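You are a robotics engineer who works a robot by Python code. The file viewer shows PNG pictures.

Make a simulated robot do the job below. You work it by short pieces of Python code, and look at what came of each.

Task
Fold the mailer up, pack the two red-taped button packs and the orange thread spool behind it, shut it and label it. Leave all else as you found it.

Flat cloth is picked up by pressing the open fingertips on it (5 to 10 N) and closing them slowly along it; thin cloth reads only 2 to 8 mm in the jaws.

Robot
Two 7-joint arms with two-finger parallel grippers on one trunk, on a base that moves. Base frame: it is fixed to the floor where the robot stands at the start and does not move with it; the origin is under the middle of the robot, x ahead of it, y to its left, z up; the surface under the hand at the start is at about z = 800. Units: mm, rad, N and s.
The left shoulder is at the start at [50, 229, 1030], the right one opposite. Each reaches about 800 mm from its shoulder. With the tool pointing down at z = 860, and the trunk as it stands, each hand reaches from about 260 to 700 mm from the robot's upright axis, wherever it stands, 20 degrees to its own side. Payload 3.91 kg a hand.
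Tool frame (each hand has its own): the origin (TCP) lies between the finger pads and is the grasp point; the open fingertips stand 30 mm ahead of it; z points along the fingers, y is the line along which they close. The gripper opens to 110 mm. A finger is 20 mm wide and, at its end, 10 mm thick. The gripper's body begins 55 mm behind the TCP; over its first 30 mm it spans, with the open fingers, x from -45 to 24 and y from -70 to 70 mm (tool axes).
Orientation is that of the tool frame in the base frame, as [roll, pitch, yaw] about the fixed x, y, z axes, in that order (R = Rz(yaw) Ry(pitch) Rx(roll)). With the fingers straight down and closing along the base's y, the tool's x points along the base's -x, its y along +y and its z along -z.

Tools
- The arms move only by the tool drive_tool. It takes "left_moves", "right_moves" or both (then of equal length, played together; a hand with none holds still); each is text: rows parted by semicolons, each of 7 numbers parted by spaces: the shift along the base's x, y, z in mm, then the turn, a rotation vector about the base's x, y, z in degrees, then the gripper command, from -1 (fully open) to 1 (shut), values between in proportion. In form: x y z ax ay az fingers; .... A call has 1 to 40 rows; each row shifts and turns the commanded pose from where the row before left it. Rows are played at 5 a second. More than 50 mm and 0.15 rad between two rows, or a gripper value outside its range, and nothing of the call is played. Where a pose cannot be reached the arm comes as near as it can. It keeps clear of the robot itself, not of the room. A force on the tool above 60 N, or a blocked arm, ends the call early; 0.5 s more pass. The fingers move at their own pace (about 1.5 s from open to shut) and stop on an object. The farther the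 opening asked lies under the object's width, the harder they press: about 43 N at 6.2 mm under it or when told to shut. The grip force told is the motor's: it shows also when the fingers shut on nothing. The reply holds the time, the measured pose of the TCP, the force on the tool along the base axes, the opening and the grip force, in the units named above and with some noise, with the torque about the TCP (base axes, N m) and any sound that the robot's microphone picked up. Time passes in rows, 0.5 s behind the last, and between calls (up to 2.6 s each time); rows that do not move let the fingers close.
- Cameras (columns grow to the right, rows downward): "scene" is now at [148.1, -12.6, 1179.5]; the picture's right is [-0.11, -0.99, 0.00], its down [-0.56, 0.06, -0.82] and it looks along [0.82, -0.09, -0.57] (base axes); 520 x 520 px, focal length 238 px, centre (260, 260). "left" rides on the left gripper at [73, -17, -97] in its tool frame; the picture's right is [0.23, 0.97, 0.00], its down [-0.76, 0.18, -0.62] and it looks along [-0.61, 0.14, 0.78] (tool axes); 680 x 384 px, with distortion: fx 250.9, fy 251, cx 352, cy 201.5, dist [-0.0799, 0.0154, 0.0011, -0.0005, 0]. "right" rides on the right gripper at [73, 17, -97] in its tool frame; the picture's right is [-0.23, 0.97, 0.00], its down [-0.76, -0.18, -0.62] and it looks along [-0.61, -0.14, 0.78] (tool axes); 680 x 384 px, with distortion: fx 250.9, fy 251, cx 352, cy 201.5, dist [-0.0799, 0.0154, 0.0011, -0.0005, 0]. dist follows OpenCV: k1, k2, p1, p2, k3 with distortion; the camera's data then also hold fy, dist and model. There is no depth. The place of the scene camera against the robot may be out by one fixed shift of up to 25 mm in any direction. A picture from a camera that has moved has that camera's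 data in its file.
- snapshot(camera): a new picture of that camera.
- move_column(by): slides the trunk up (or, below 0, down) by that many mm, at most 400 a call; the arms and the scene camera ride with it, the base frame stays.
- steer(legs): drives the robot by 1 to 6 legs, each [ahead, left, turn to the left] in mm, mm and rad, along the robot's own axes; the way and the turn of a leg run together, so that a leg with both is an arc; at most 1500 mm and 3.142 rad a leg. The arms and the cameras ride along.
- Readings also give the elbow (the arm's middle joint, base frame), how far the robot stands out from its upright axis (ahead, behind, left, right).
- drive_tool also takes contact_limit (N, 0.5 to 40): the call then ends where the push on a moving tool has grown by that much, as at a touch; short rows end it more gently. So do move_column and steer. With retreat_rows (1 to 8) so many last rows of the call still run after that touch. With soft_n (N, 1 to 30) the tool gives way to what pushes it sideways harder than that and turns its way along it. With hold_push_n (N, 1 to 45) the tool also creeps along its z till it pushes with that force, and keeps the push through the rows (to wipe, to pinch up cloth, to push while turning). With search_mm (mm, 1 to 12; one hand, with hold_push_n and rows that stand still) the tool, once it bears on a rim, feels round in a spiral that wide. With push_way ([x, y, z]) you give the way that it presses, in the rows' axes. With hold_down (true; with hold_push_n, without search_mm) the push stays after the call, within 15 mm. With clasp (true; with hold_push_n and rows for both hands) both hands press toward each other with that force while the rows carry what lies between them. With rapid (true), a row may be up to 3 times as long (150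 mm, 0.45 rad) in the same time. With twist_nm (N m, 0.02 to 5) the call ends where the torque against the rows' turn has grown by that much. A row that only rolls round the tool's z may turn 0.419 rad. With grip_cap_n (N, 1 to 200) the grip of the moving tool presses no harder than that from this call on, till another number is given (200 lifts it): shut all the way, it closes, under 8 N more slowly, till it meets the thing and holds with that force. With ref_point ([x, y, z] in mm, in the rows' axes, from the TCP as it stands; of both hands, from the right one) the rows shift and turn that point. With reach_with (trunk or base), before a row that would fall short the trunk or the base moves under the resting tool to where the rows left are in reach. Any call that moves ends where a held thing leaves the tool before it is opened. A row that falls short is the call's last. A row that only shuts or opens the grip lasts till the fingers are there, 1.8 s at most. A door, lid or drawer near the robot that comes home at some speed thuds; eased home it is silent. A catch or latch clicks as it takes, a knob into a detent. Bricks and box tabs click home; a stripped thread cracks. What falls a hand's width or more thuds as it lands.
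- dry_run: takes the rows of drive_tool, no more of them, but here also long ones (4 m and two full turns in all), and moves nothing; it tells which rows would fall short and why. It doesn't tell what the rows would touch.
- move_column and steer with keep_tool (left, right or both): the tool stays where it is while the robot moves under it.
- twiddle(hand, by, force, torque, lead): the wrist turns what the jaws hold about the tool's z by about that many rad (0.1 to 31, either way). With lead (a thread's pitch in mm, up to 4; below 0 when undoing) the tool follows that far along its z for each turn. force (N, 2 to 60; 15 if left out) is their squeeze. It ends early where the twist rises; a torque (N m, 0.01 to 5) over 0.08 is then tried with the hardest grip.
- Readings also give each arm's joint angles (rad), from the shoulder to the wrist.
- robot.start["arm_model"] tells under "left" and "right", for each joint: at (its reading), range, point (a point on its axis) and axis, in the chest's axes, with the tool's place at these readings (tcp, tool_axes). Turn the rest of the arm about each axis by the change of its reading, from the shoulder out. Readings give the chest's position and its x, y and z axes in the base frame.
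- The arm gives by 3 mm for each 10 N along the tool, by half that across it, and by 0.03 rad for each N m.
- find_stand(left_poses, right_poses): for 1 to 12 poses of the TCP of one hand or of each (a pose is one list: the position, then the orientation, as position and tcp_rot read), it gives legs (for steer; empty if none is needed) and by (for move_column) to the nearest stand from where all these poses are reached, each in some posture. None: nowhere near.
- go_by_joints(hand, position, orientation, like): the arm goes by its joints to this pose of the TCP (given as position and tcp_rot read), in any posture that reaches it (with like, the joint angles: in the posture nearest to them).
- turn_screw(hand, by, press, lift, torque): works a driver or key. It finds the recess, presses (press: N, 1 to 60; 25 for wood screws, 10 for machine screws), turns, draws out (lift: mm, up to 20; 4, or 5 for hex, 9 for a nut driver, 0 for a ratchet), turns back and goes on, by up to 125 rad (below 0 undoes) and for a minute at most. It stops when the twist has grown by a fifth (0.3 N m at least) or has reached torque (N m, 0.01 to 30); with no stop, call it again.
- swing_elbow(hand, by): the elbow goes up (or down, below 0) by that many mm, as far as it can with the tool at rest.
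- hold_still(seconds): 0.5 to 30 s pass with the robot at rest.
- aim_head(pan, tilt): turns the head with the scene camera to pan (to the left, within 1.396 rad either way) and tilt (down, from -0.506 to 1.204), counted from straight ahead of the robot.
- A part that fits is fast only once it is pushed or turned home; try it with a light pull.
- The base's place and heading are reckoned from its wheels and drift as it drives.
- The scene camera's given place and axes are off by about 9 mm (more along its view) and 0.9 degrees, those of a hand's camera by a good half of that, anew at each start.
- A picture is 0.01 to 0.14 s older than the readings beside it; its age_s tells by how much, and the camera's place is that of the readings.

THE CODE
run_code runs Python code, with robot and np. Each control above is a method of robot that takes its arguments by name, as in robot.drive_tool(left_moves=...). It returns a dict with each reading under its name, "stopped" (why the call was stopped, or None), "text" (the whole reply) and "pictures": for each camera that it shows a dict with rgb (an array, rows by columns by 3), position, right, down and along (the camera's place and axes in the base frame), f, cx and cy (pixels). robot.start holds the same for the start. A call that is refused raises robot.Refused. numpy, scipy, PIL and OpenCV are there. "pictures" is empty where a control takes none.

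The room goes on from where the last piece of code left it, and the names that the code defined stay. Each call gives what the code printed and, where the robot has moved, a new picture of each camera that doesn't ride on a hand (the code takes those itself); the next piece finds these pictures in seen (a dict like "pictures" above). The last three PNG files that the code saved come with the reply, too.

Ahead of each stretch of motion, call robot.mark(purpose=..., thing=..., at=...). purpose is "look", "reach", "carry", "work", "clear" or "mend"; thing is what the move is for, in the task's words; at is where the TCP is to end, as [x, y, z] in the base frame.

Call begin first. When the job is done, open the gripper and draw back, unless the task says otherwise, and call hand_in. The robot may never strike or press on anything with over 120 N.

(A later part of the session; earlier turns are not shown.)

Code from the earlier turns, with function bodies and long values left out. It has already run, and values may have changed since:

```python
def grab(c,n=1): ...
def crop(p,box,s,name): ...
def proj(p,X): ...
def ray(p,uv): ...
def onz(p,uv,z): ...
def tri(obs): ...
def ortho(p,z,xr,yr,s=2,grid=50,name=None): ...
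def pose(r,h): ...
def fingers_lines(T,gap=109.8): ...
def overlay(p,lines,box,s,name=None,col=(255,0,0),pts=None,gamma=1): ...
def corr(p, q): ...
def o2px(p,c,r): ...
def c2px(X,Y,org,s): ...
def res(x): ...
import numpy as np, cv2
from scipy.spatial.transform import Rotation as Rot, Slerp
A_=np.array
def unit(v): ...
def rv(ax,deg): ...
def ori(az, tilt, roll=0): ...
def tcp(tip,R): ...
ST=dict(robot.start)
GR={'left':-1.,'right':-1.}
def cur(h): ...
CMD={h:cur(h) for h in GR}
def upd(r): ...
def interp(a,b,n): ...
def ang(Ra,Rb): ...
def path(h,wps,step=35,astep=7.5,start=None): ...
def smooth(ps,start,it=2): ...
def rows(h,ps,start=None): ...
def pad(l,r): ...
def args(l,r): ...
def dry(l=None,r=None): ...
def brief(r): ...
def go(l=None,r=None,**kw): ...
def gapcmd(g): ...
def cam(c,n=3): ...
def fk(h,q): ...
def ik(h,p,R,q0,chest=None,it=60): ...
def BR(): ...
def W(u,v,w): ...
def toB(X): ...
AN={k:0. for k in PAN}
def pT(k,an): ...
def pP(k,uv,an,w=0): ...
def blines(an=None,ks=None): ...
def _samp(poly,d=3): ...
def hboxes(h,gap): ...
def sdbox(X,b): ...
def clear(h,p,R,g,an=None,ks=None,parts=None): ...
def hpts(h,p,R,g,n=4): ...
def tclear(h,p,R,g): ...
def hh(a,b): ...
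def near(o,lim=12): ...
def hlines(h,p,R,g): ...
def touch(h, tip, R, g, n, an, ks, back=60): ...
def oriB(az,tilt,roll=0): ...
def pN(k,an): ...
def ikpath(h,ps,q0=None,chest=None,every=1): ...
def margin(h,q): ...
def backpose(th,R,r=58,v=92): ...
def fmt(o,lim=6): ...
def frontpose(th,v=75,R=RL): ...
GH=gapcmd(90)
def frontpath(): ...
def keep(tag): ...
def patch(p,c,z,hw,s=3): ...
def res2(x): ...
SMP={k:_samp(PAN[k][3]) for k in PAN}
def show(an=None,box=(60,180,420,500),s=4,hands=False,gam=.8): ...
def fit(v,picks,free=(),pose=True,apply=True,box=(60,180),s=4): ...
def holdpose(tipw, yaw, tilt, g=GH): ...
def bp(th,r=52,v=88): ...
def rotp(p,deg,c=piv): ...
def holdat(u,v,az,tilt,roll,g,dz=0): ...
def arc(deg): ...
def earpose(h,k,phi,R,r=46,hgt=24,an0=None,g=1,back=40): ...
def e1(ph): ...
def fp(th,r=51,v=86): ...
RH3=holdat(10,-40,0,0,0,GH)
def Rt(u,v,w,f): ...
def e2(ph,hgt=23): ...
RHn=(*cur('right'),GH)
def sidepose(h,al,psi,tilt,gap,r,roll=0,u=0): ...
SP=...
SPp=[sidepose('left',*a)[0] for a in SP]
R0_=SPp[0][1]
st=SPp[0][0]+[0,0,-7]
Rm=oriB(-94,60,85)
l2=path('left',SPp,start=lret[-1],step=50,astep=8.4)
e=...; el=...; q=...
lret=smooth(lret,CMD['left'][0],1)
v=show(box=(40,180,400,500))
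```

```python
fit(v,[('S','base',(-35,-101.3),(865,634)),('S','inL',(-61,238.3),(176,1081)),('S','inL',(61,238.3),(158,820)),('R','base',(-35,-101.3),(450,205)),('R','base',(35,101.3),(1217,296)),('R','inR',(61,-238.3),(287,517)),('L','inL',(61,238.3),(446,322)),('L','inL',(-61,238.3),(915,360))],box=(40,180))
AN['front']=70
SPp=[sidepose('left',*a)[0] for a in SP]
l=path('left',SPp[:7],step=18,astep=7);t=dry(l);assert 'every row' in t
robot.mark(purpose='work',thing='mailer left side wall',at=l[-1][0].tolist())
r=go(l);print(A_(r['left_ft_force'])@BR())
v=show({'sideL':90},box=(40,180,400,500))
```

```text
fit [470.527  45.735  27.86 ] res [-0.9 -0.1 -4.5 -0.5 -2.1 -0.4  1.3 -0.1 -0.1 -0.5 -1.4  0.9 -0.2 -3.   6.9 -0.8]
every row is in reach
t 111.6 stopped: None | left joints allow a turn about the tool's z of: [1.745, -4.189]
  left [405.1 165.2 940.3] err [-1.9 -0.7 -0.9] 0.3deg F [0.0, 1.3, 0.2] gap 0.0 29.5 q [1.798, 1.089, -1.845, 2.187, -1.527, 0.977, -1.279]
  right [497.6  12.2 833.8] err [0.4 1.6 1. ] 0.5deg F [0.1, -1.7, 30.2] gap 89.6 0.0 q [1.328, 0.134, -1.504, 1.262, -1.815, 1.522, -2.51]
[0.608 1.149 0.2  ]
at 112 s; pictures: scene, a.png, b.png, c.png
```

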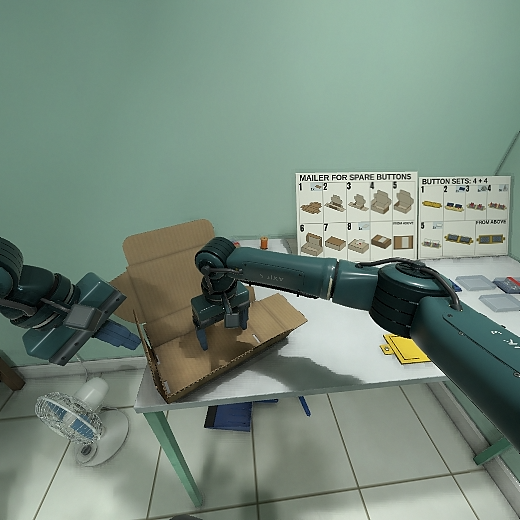

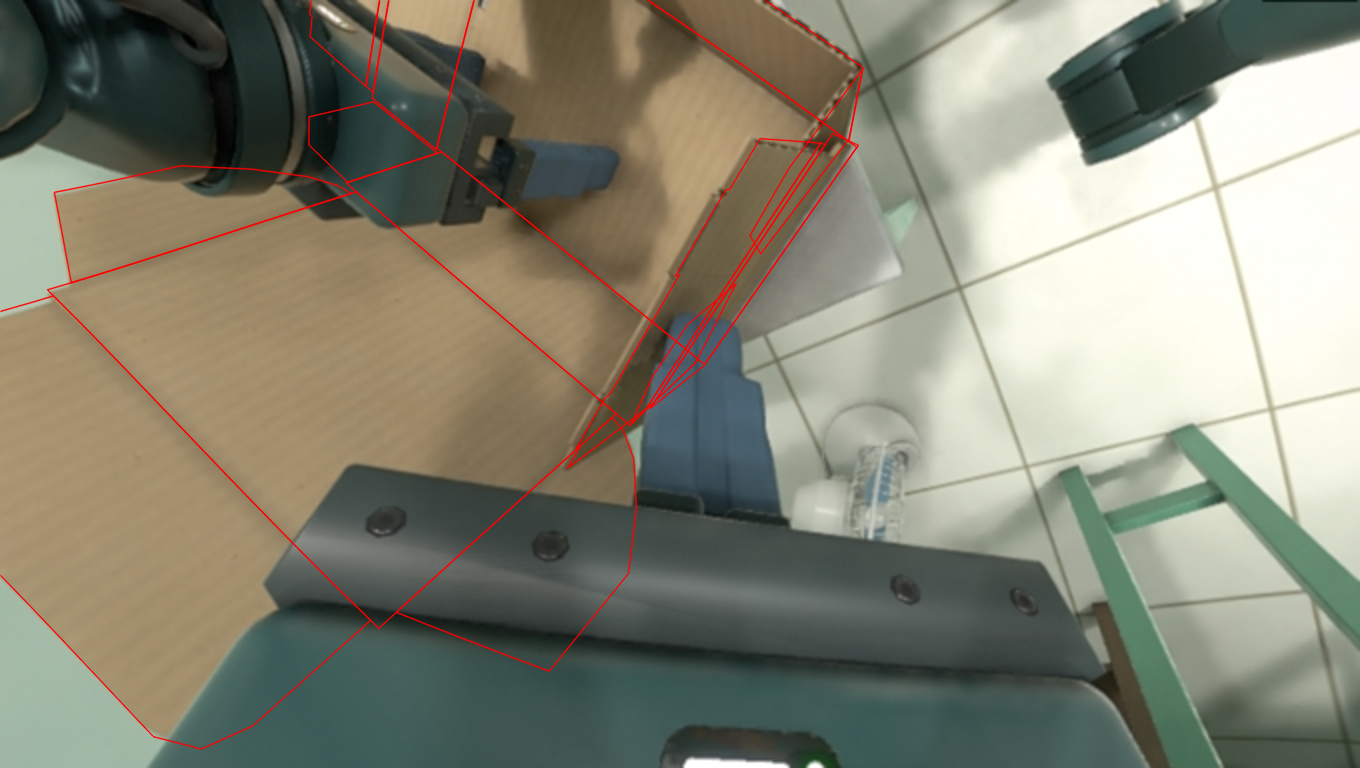

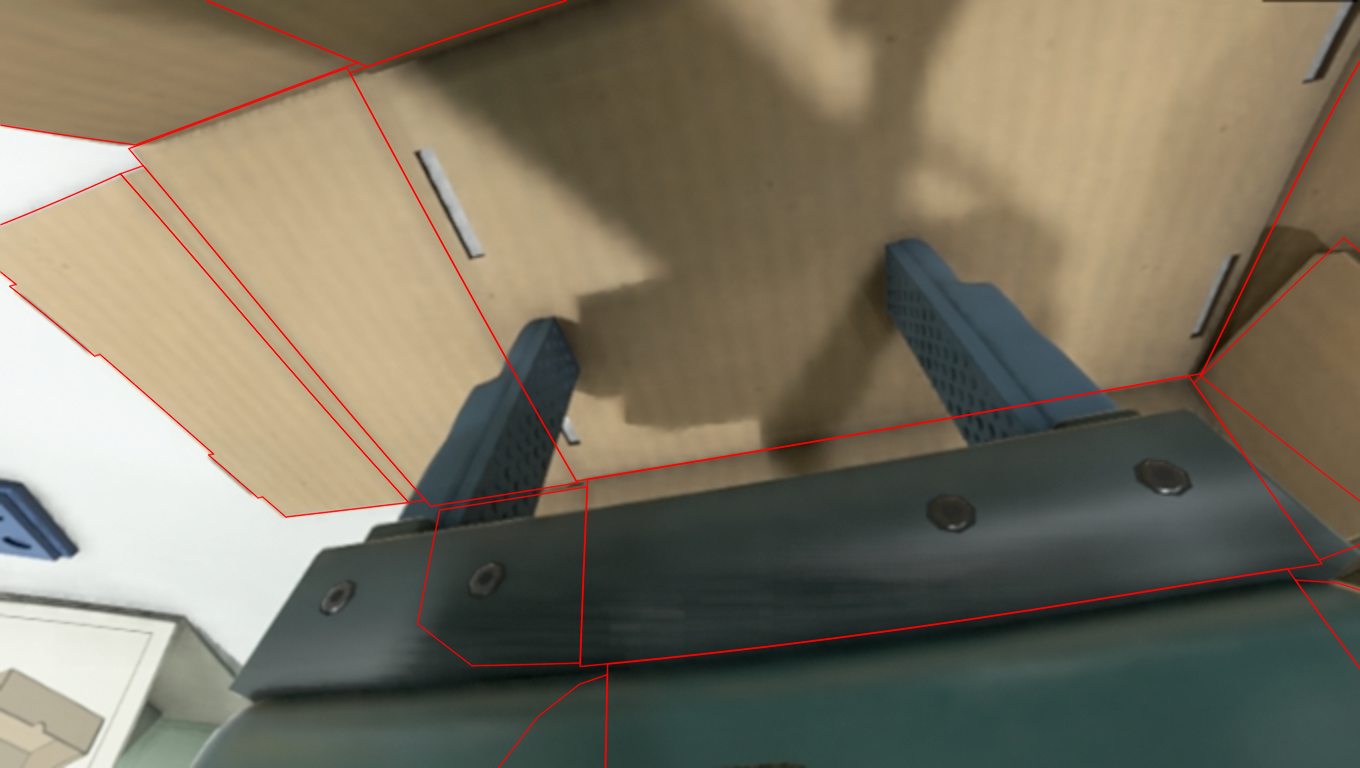

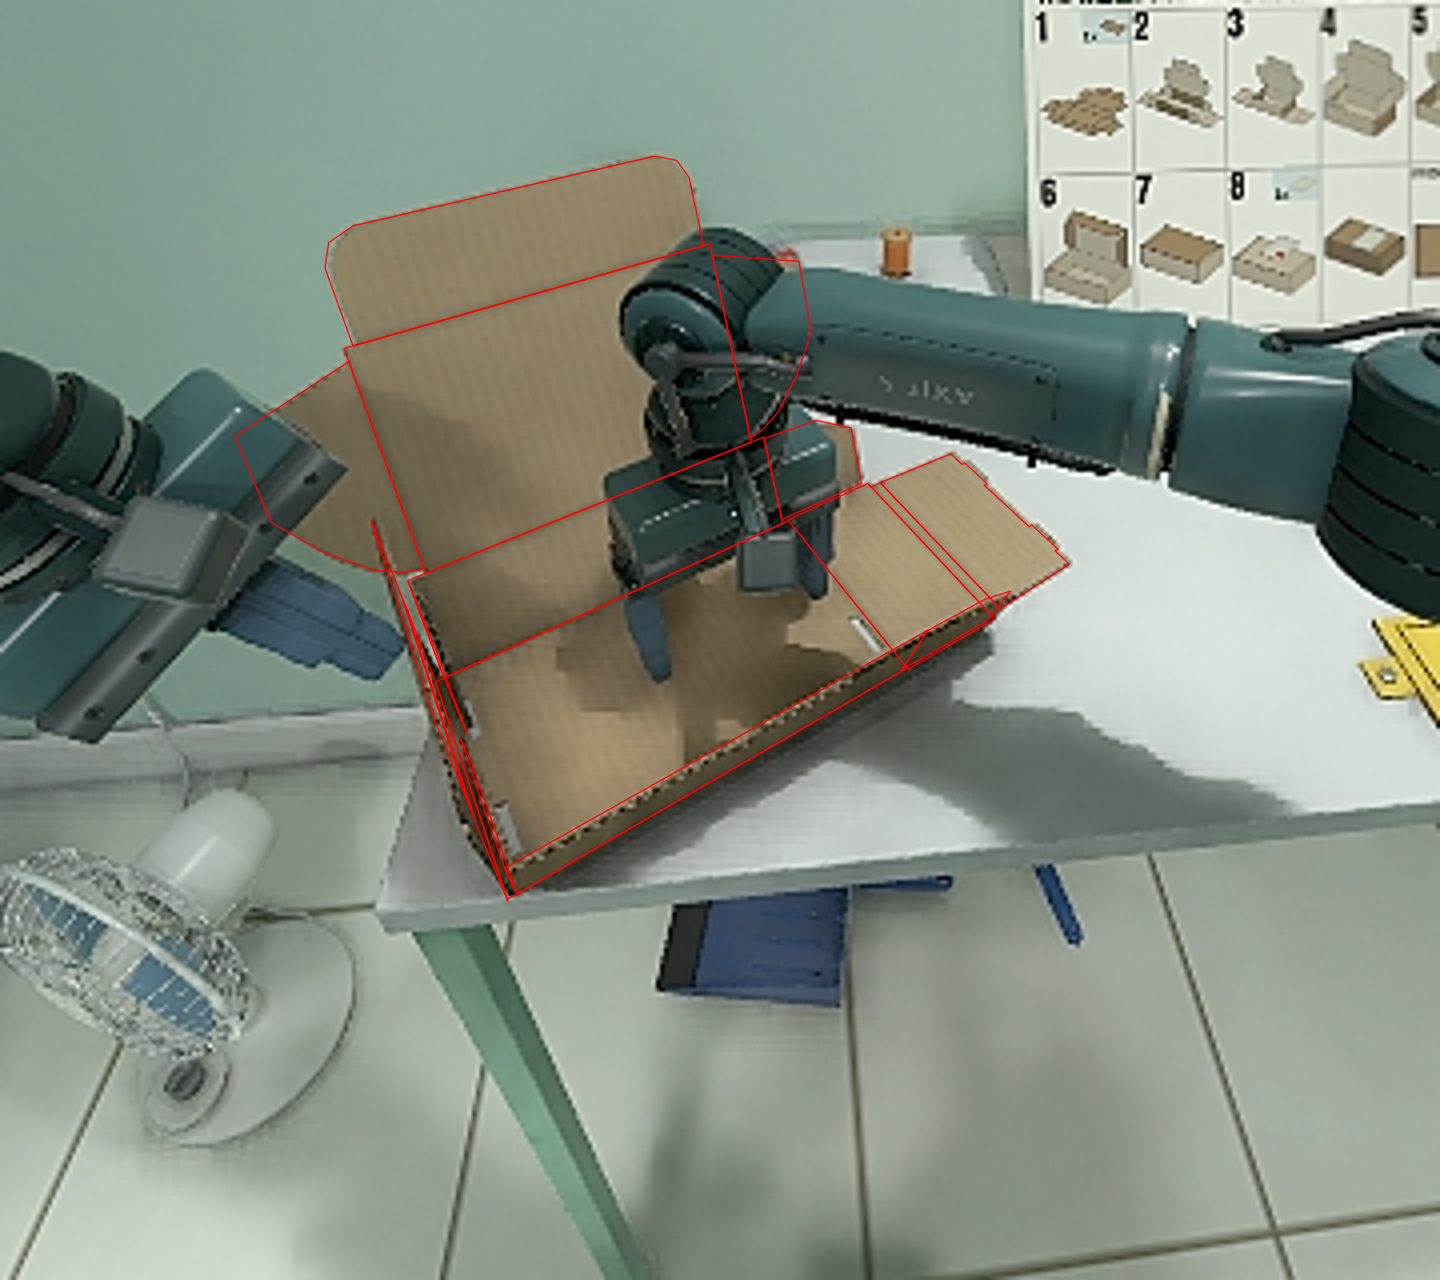

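```python
l=path('left',SPp[7:10],step=12,astep=5);t=dry(l);assert 'every row' in t
robot.mark(purpose='work',thing='mailer left inner wall',at=l[-1][0].tolist())
r=go(l+[l[-1]]*2);print(A_(r['left_ft_force'])@BR())
v=show({'sideL':92,'topL':37,'inL':38},box=(40,180,400,500))
```

```text
every row is in reach
t 113.5 stopped: None | left joints allow a turn about the tool's z of: [1.396, -4.363]
  left [423.  136.  903.4] err [ 0.5 -0.6  0.6] 0.8deg F [1.7, -1.2, 6.0] gap 62.5 1.0 q [1.766, 0.796, -1.885, 2.014, -1.55, 1.138, -1.454]
  right [497.6  12.3 833.8] err [0.4 1.7 1. ] 0.6deg F [-0.6, -2.4, 29.8] gap 89.6 0.1 q [1.328, 0.134, -1.504, 1.262, -1.815, 1.522, -2.51]
[ 0.942 -1.855  6.   ]
at 114 s; pictures: scene, a.png, b.png, c.png
```

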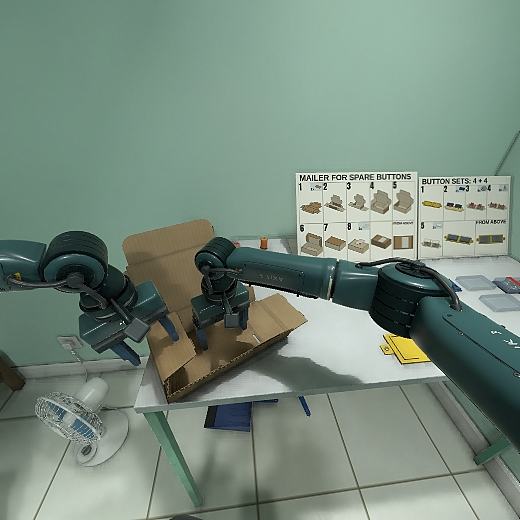

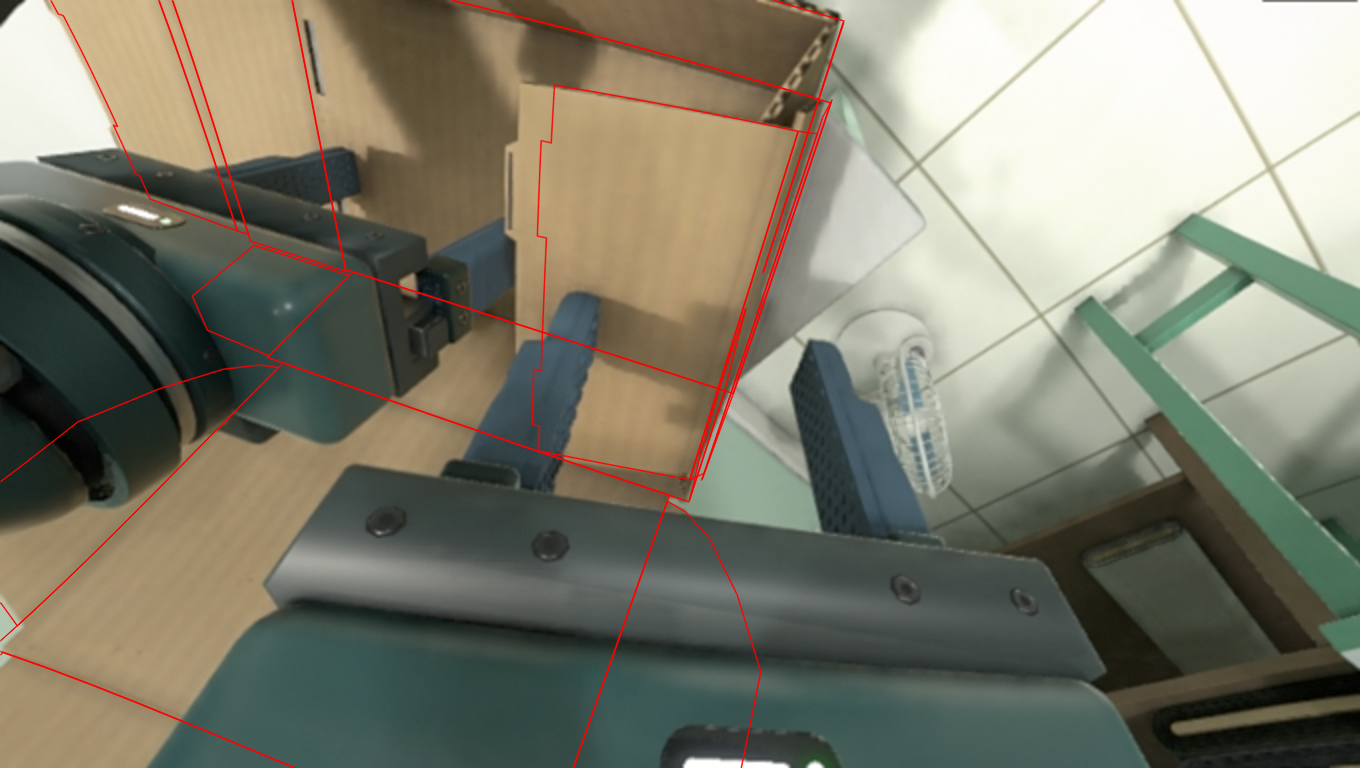

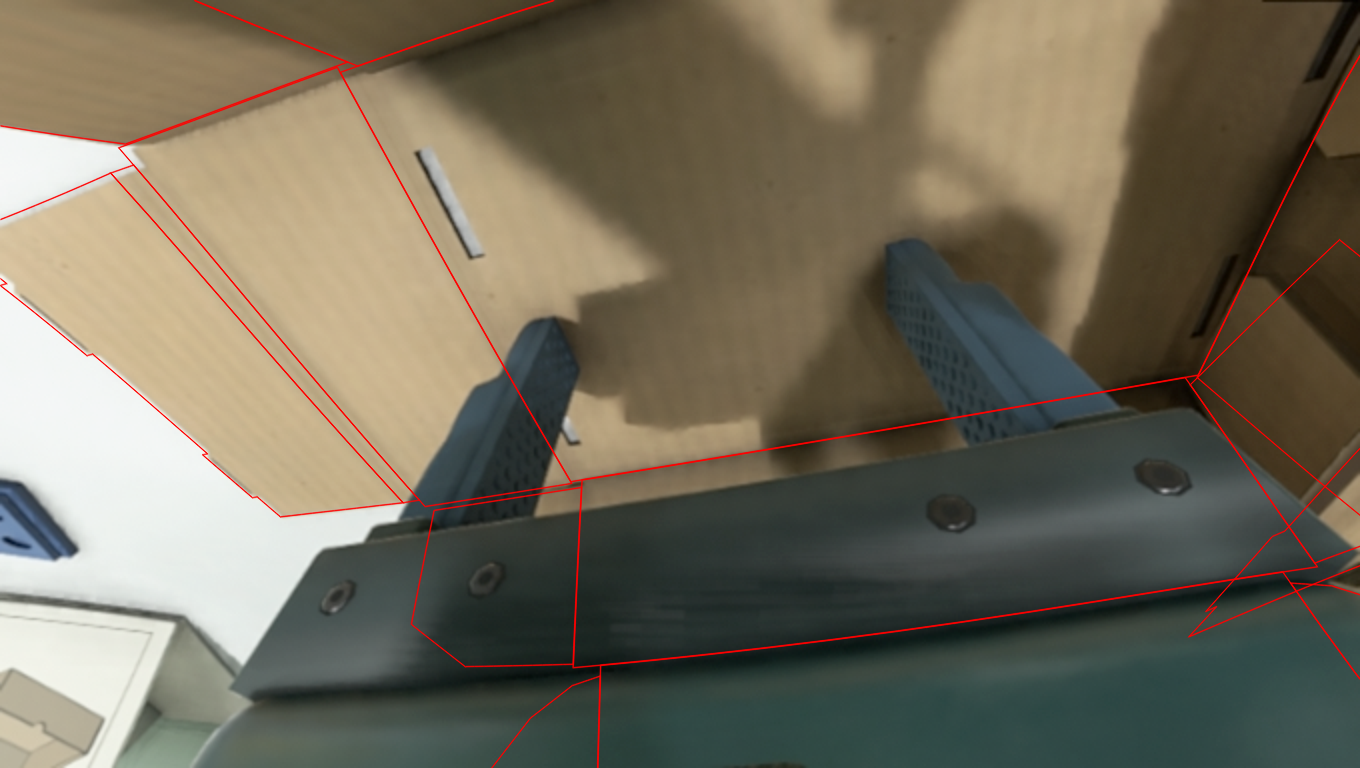

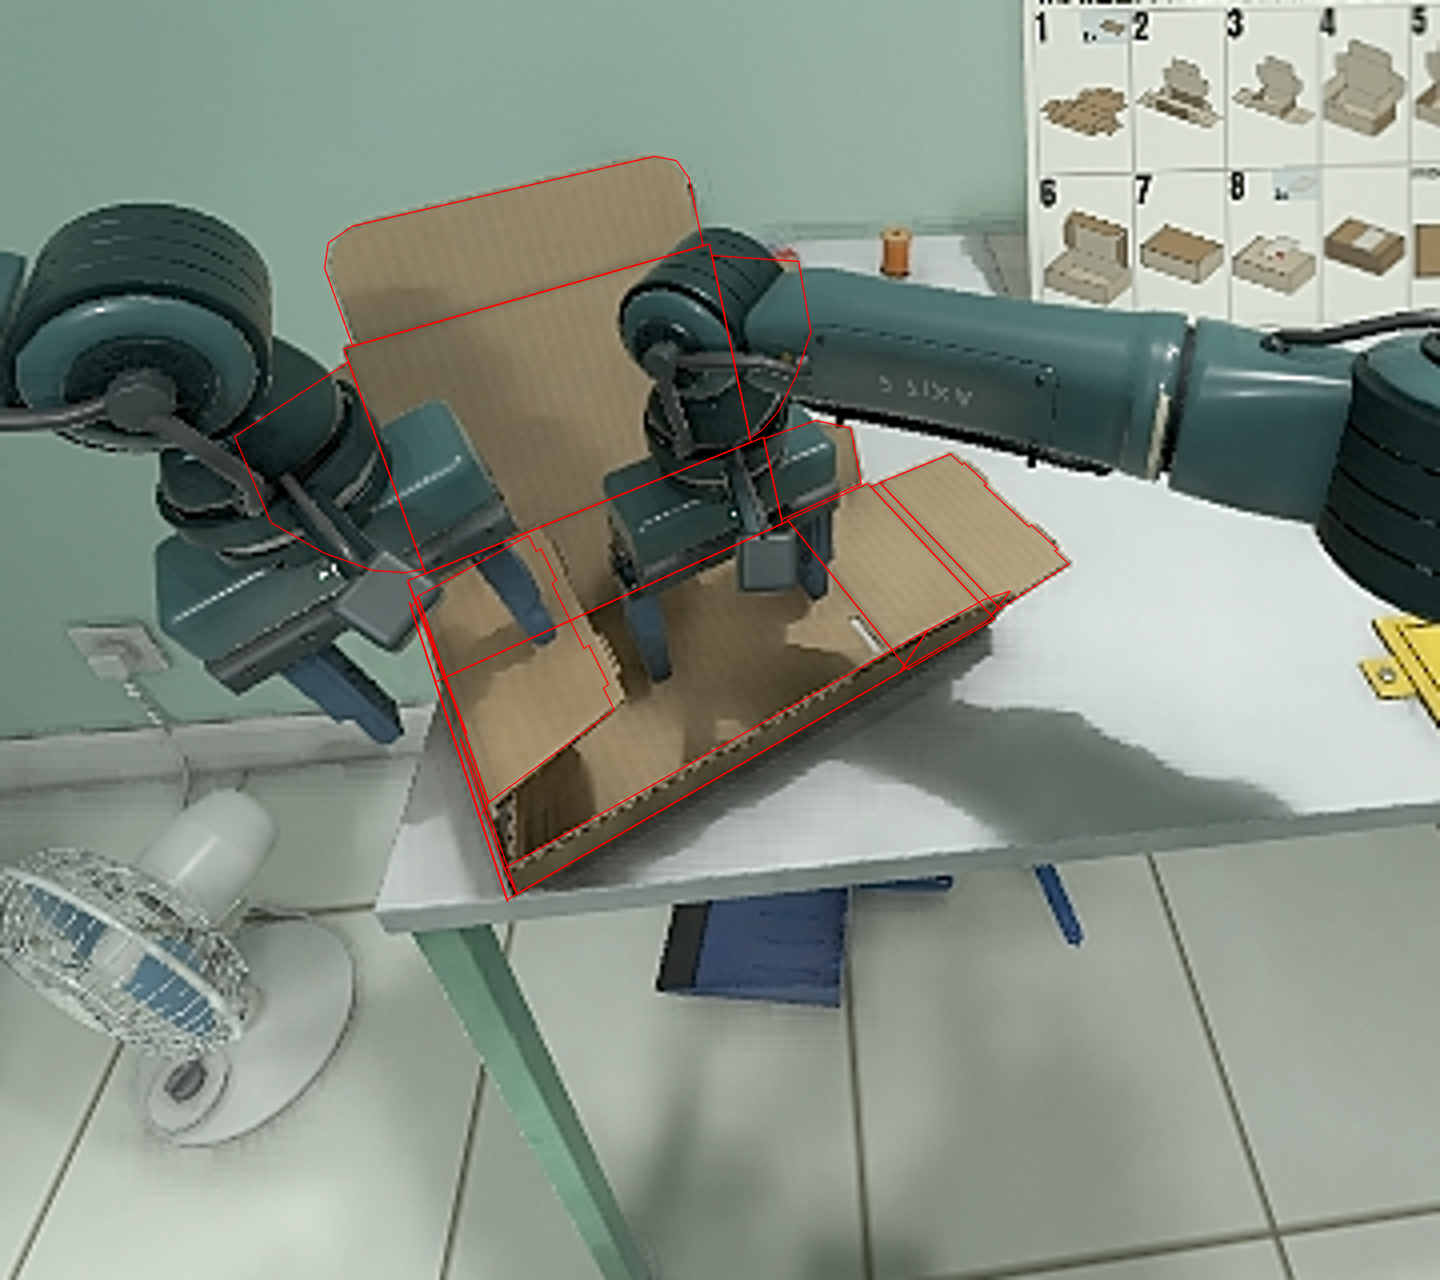

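```python
SP2=[(93,90,10,62,43,0),(92,105,8,60,43,0),(91,120,6,54,43,0)]
l=path('left',[sidepose('left',*a)[0] for a in SP2],step=6,astep=5);t=dry(l);assert 'every row' in t
r=go(l,contact_limit=14);print(A_(r['left_ft_force'])@BR(),toB(cur('left')[0]+cur('left')[1]@[0,-r['left_finger_gap']/2,30]))
v=show({'sideL':91,'topL':60,'inL':60},box=(90,280,270,440),s=8)
```

```text
every row is in reach
t 115.2 stopped: stopped in row 6 (left hand): the force on the tool changed by as much as was asked; the commanded pose now lies on the row's line, as far along as the tool got | left joints allow a turn about the tool's z of: [1.571, -4.363] / stopped in row 6 (left hand): the force on the tool changed by as much as was asked; the commanded pose now lies on the row's line, as far along as the tool got
  left [426.1 128.  895.3] err [ 1.3 -4.3 19.4] 4.5deg F [1.3, -0.2, 6.6] gap 54.1 1.0 q [1.747, 0.74, -1.887, 1.972, -1.555, 1.161, -1.442]
  right [497.6  12.3 833.8] err [0.4 1.7 1. ] 0.4deg F [-1.7, -3.2, 32.8] gap 89.6 0.0 q [1.328, 0.133, -1.504, 1.258, -1.813, 1.522, -2.512]
[ 1.056 -0.784  6.6  ] [-0.73  61.442 69.211]
at 115 s; pictures: scene, a.png, b.png, c.png
```

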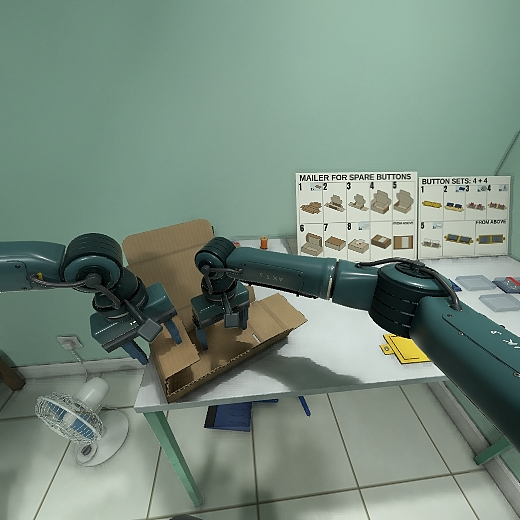

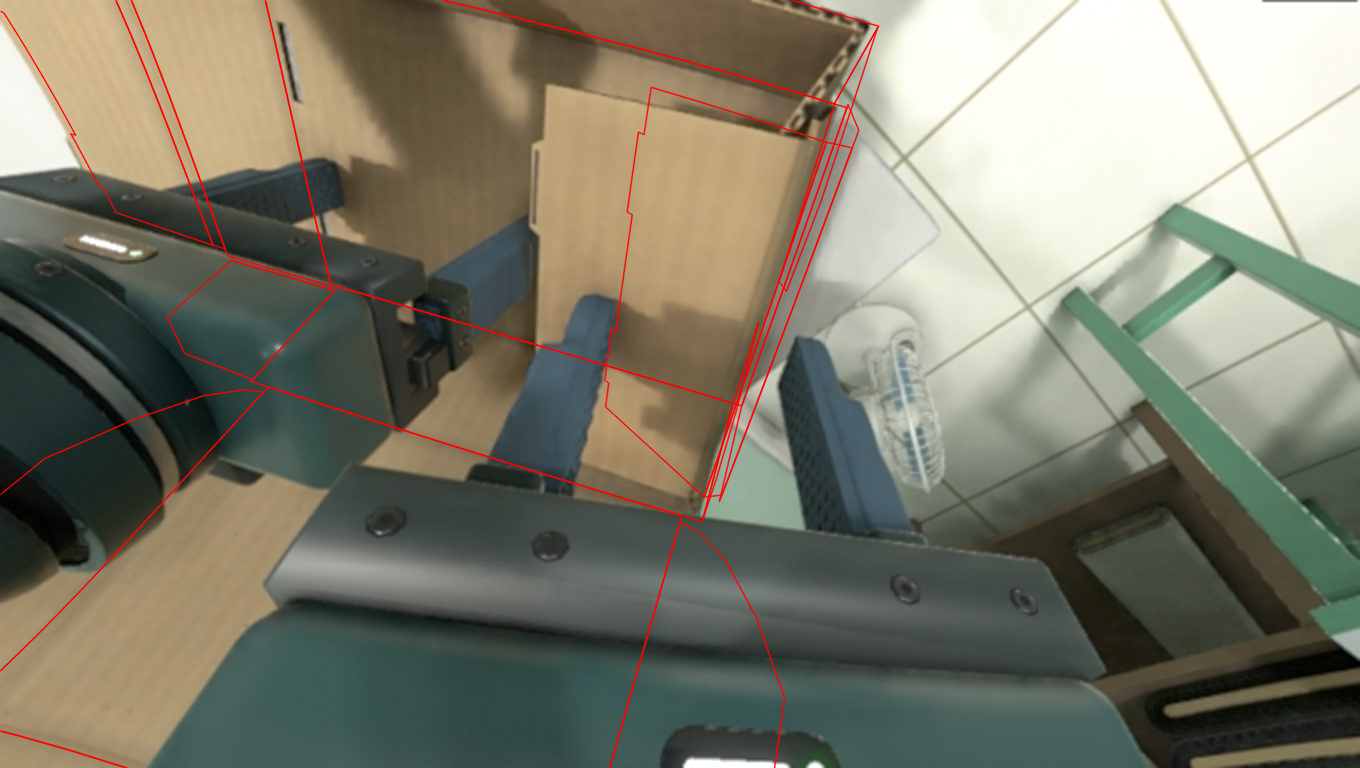

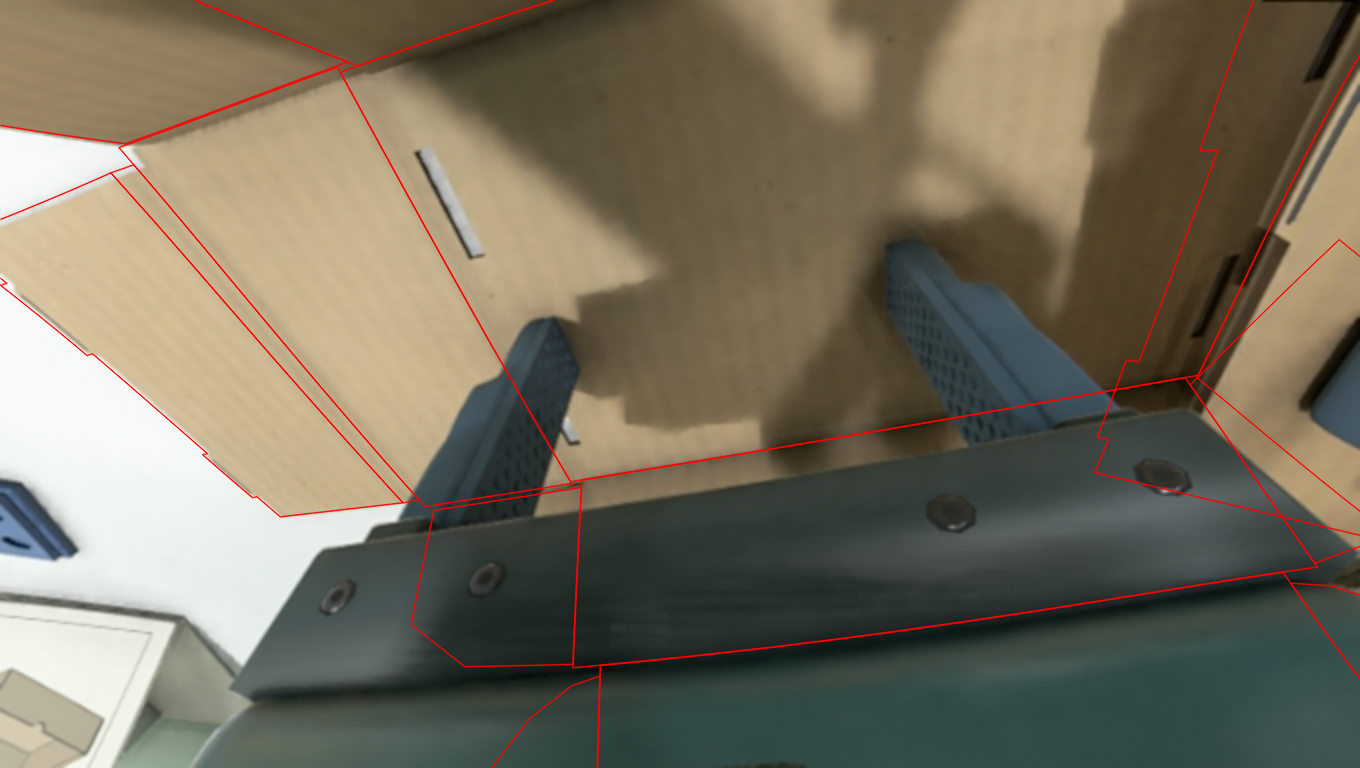

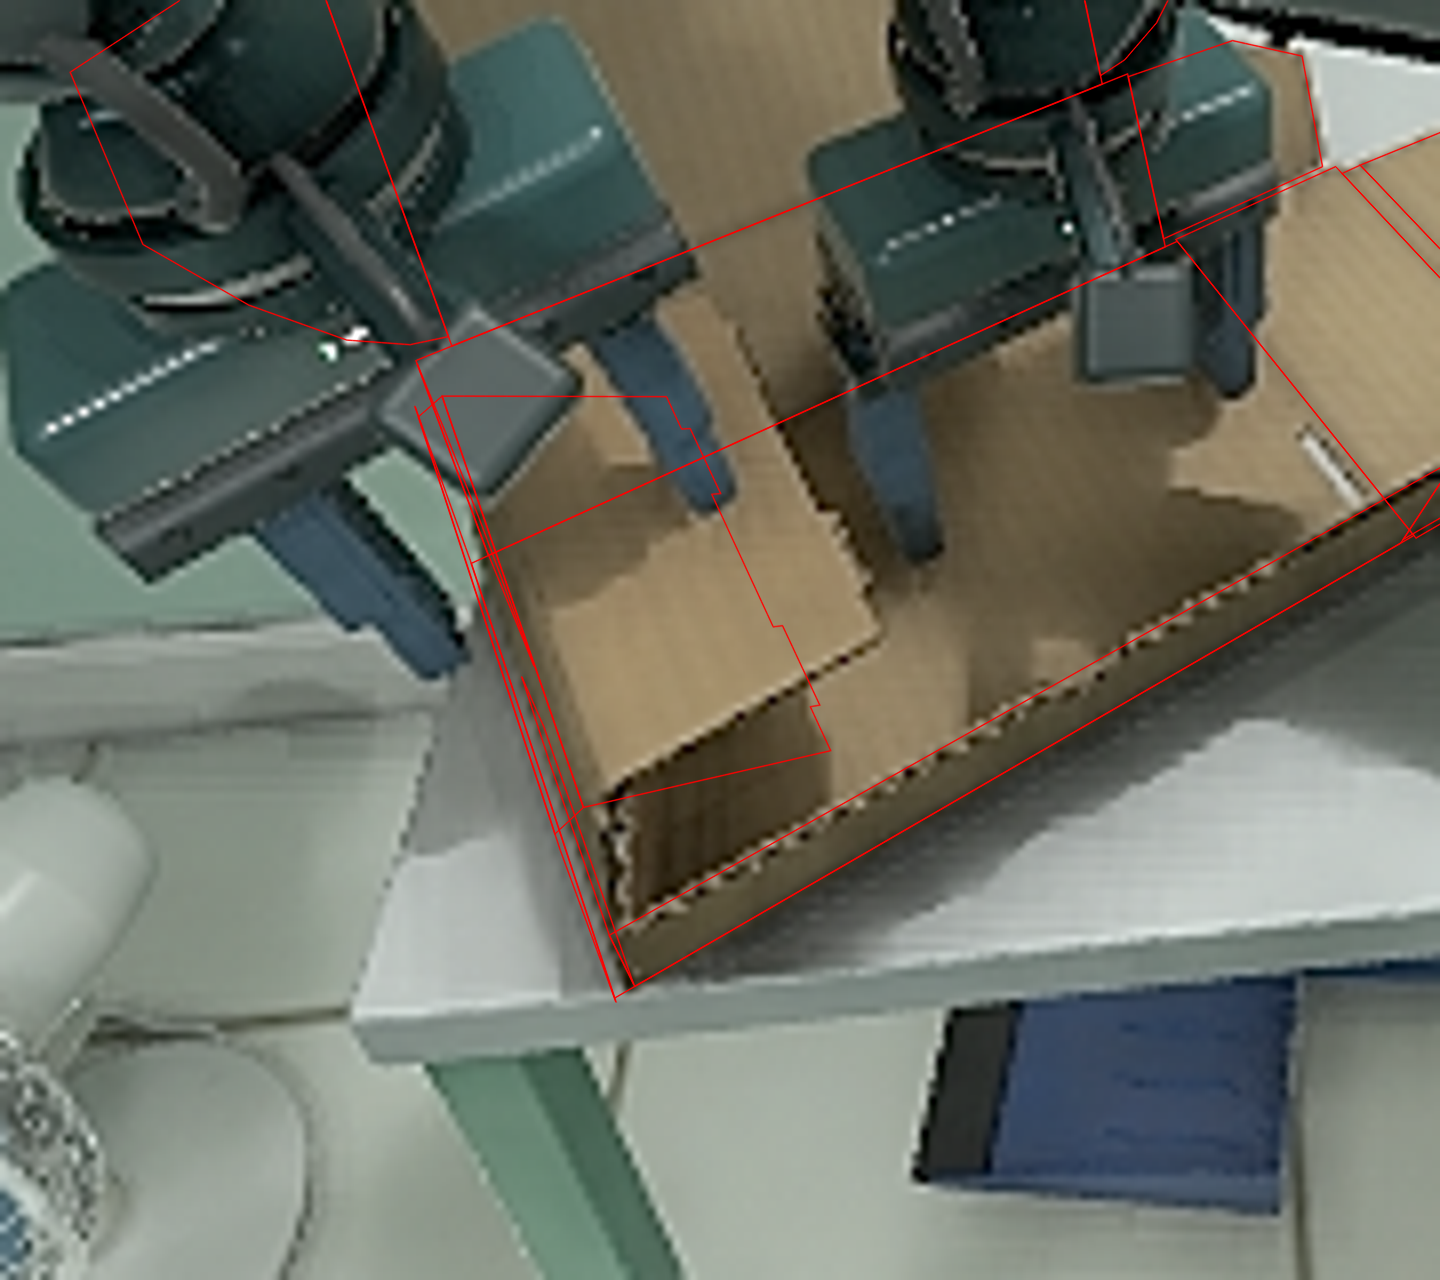

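```python
AN.update(sideL=98,topL=40,inL=42,beL=110,feL=110)
qR=A_(ST['right_joint angles']);print(ST['chest position'])
import itertools
SM0=dict(SMP);SMP={k:v[::3] for k,v in SM0.items()}
def search(k,phi,hs,azs,tilts,rolls,r=46):
    out=[]
    for az,tilt,roll,hg in itertools.product(azs,tilts,rolls,hs):
        R=oriB(az,tilt,roll);p=earpose('right',k,phi,R,r=r,hgt=hg)
        wr=p[0]-190*R[:,2];dist=np.linalg.norm(wr-[50,-229,1110])
        if dist>604: continue
        c=clear('right',*p,{k:phi},ks=['back','lid','wingR','tuck','sideR','inR','base','front','feR','beR'])
        m=min(v[0] for kk,v in c.items() if kk!=k)
        tipc=clear('right',*p,{k:phi},ks=[k],parts=('tip',))[k][0]
        if m>5 and c[k][0]>-.5: out.append((round(float(tipc),1),round(float(m)),round(dist),az,tilt,roll,hg))
    return sorted(out)
for phi in (0,30,60):
    o=search('beR',phi,[30],[60,75,90,100],[10,20,30,40],[-90,-60,-30],r=50);print(phi,o[:10])
SMP=SM0
```

```text
[-3.6, -0.3, 1112.3]
0 [(2.3, 10, 591, 60, 40, -30, 30), (5.0, 14, 596, 60, 40, -60, 30), (8.5, 6, 599, 60, 30, -60, 30), (10.2, 8, 599, 60, 40, -90, 30)]
30 [(-0.0, 17, 558, 60, 30, -60, 30), (-0.0, 22, 558, 60, 40, -60, 30), (0.0, 22, 593, 75, 40, -60, 30), (0.0, 23, 593, 75, 40, -90, 30), (-0.0, 24, 591, 75, 40, -30, 30), (0.1, 9, 584, 75, 30, -30, 30), (0.1, 10, 585, 75, 30, -60, 30), (0.1, 12, 558, 60, 30, -30, 30), (0.1, 12, 581, 75, 20, -90, 30), (0.1, 21, 560, 60, 40, -90, 30)]
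60 [(0.0, 6, 542, 60, 10, -90, 30), (0.0, 9, 557, 75, 30, -30, 30), (0.0, 11, 534, 60, 20, -30, 30), (-0.0, 15, 531, 60, 20, -60, 30), (0.0, 15, 599, 90, 40, -30, 30), (0.0, 16, 533, 60, 20, -90, 30), (0.0, 18, 597, 90, 40, -60, 30), (0.0, 20, 555, 75, 30, -60, 30), (-0.0, 22, 529, 60, 30, -30, 30), (0.0, 28, 529, 60, 30, -90, 30)]
at 115 s; pictures: none, as the robot has not moved
```

```python
E3=dict(ph=[0,45,90,130,160],az=[64,64,68,70,68],tilt=[40,42,48,52,52],roll=[-55,-60,-70,-75,-75],r=[50,48,47,48,48],h=[27,27,26,25,25])
E4=dict(ph=[0,45,90,130,160],az=[62,72,84,94,98],tilt=[54,52,50,48,48],roll=[-85,-85,-88,-90,-90],r=[45,46,47,48,48],h=[25,25,25,25,25])
def ee(k,E,ph):
    f=lambda n:np.interp(ph,E['ph'],E[n]);return earpose('right',k,ph,oriB(f('az'),f('tilt'),f('roll')),r=f('r'),hgt=f('h'))
Ln=(*cur('left'),gapcmd(54));q=qR
for k,E in(('beR',E3),('feR',E4)):
    for ph in (0,15,30,60,90,120,140,156):
        p=ee(k,E,ph);q,e,_,el=ik('right',p[0],p[1],q);print(k,ph,np.round(toB(p[0]+30*p[1][:,2])),fmt(clear('right',*p,{k:ph,**({'beR':90} if k=='feR' else {})}),12),hh(Ln,p),q,round(e))
b=ee('beR',E3,0);CMD['right']=(cur('right')[0]+[0,0,-15],RH3[1]);s=Slerp([0,1],Rot.from_matrix([RH3[1],b[1]]))
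def Rt(u,v,w,f): R=s(f).as_matrix();return (tcp(W(u,v,w),R),R)
rr=path('right',[(cur('right')[0]+[0,0,8],None,GH,12),(*Rt(6,-105,30,.25),0.2),(*Rt(35,-180,42,.75),1),(*Rt(85,-192,42,1),1),(b[0]+BR()@[9,-8,2],b[1],1,16)],step=25,astep=7)
rr=rr[:2]+smooth(rr[2:],rr[1][0],1)
print([min((float(x[0]),k) for k,x in clear('right',*p).items()) for p in rr])
r3=path('right',[ee('beR',E3,p) for p in (12,26,40,55,70,85,100,115,130,143,156)],start=rr[-1],step=16,astep=6)
dry(r=rr+r3)
```

```text
beR 0 [ 102. -155.   17.] {'beR': (0.1, 'fin-'), 'wingR': (11.3, 'body')} 169.1 [ 1.274  0.094 -1.086  0.383 -1.398  1.347 -2.543] 0
beR 15 [  82. -158.   24.] {'beR': (0.0, 'tip-')} 173.2 [ 1.21   0.247 -1.086  0.682 -1.4    1.33  -2.381] 0
beR 30 [  65. -155.   29.] {'beR': (0.1, 'tip-')} 172.0 [ 1.172  0.336 -1.082  0.856 -1.397  1.315 -2.274] 0
beR 60 [  41. -139.   37.] {'beR': (0.0, 'tip-')} 164.2 [ 1.114  0.429 -1.066  1.057 -1.37   1.292 -2.1  ] 0
beR 90 [  30. -115.   39.] {'beR': (0.0, 'tip+')} 154.4 [ 1.07   0.446 -1.049  1.132 -1.323  1.276 -1.954] 0
beR 120 [ 31. -88.  38.] {'beR': (0.1, 'tip+')} 137.0 [ 1.044  0.419 -1.045  1.148 -1.299  1.25  -1.875] 0
beR 140 [ 40. -73.  35.] {'beR': (0.1, 'tip+')} 124.5 [ 1.039  0.382 -1.05   1.129 -1.301  1.225 -1.854] 0
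beR 156 [ 47. -66.  33.] {'beR': (0.1, 'tip+'), 'wingR': (7.5, 'body')} 115.7 [ 1.039  0.361 -1.055  1.118 -1.316  1.199 -1.854] 0
feR 0 [ -87. -150.   20.] {'feR': (0.1, 'fin+')} 211.9 [ 0.763  0.863 -0.938  1.599 -1.197  1.098 -1.797] 0
feR 15 [ -76. -152.   24.] {'feR': (0.1, 'tip+')} 209.8 [ 0.822  0.809 -0.955  1.516 -1.19   1.177 -1.781] 0
feR 30 [ -65. -151.   28.] {'feR': (0.0, 'tip+')} 205.2 [ 0.879  0.753 -0.975  1.437 -1.188  1.247 -1.761] 0
feR 60 [ -43. -139.   35.] {'feR': (0.1, 'tip+')} 188.1 [ 0.984  0.631 -1.024  1.287 -1.19   1.369 -1.69 ] 0
feR 90 [ -31. -113.   40.] {'feR': (0.0, 'tip-')} 160.7 [ 1.06   0.518 -1.079  1.185 -1.194  1.457 -1.583] 0
feR 120 [-32. -90.  40.] {'feR': (0.1, 'tip-')} 137.4 [ 1.103  0.445 -1.128  1.141 -1.201  1.52  -1.483] 0
feR 140 [-39. -75.  37.] {'feR': (0.1, 'tip-')} 123.9 [ 1.106  0.426 -1.151  1.161 -1.203  1.536 -1.424] 0
feR 156 [-49. -65.  33.] {'feR': (-0.0, 'tip-')} 116.2 [ 1.095  0.431 -1.163  1.201 -1.203  1.536 -1.39 ] 0
[(-2.7, 'base'), (8.8, 'base'), (12.4, 'base'), (17.0, 'sideR'), (21.4, 'sideR'), (23.4, 'sideR'), (25.0, 'sideR'), (20.1, 'wingR'), (30.3, 'inR'), (28.4, 'beR'), (21.9, 'beR'), (15.2, 'beR'), (11.1, 'beR'), (10.2, 'beR'), (10.6, 'beR'), (11.3, 'beR')]
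every row is in reach
at 115 s; pictures: scene
```

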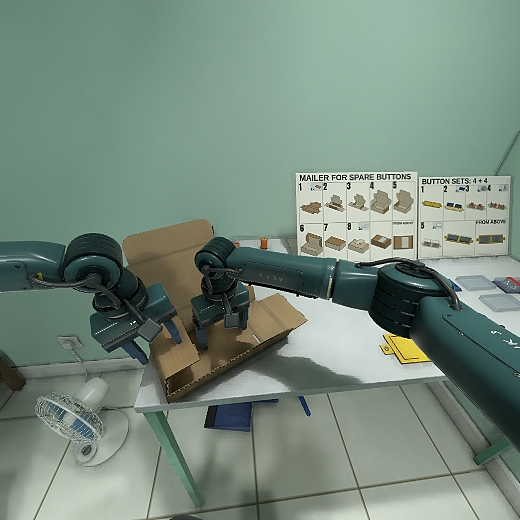

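```python
GL=GR['left']=gapcmd(54);CMD['left']=cur('left');Lhold0=cur('left')
robot.mark(purpose='work',thing='mailer left inner wall',at=CMD['left'][0].tolist())
r=go(l=[(*CMD['left'],GL)]*4,hold_push_n=16,push_way=[0,0,-1],hold_down=True)
robot.mark(purpose='reach',thing='mailer rear right ear',at=rr[-1][0].tolist())
r=go(r=rr)
v=show(box=(90,180,400,460),s=4.6)
```

```text
t 116.3 stopped: None | left joints allow a turn about the tool's z of: [1.571, -4.363]
  left [426.9 126.4 892.9] err [ 0.8 -1.6 -2.4] 0.3deg F [-1.1, 0.2, 14.6] gap 53.9 0.7 q [1.738, 0.74, -1.888, 1.972, -1.566, 1.15, -1.442]
  right [497.6  12.3 833.8] err [ 0.  0. 15.] 0.7deg F [-1.2, -4.3, 31.8] gap 89.6 0.2 q [1.326, 0.133, -1.504, 1.257, -1.815, 1.52, -2.513]
t 120.2 stopped: None | right joints allow a turn about the tool's z of: [0.0, 0.0]
  left [428.3 129.  890.2] err [ 1.4  2.6 -2.7] 0.4deg F [-4.9, 0.3, 15.0] gap 53.9 0.5 q [1.738, 0.742, -1.887, 1.974, -1.562, 1.15, -1.45]
  right [641.3 -68.6 840.8] err [-4.7 -2.8 -2.7] 0.3deg F [0.5, -0.7, -0.1] gap 0.2 30.7 q [1.309, 0.04, -1.11, 0.234, -1.36, 1.36, -2.628]
at 120 s; pictures: scene, a.png, b.png, c.png
```

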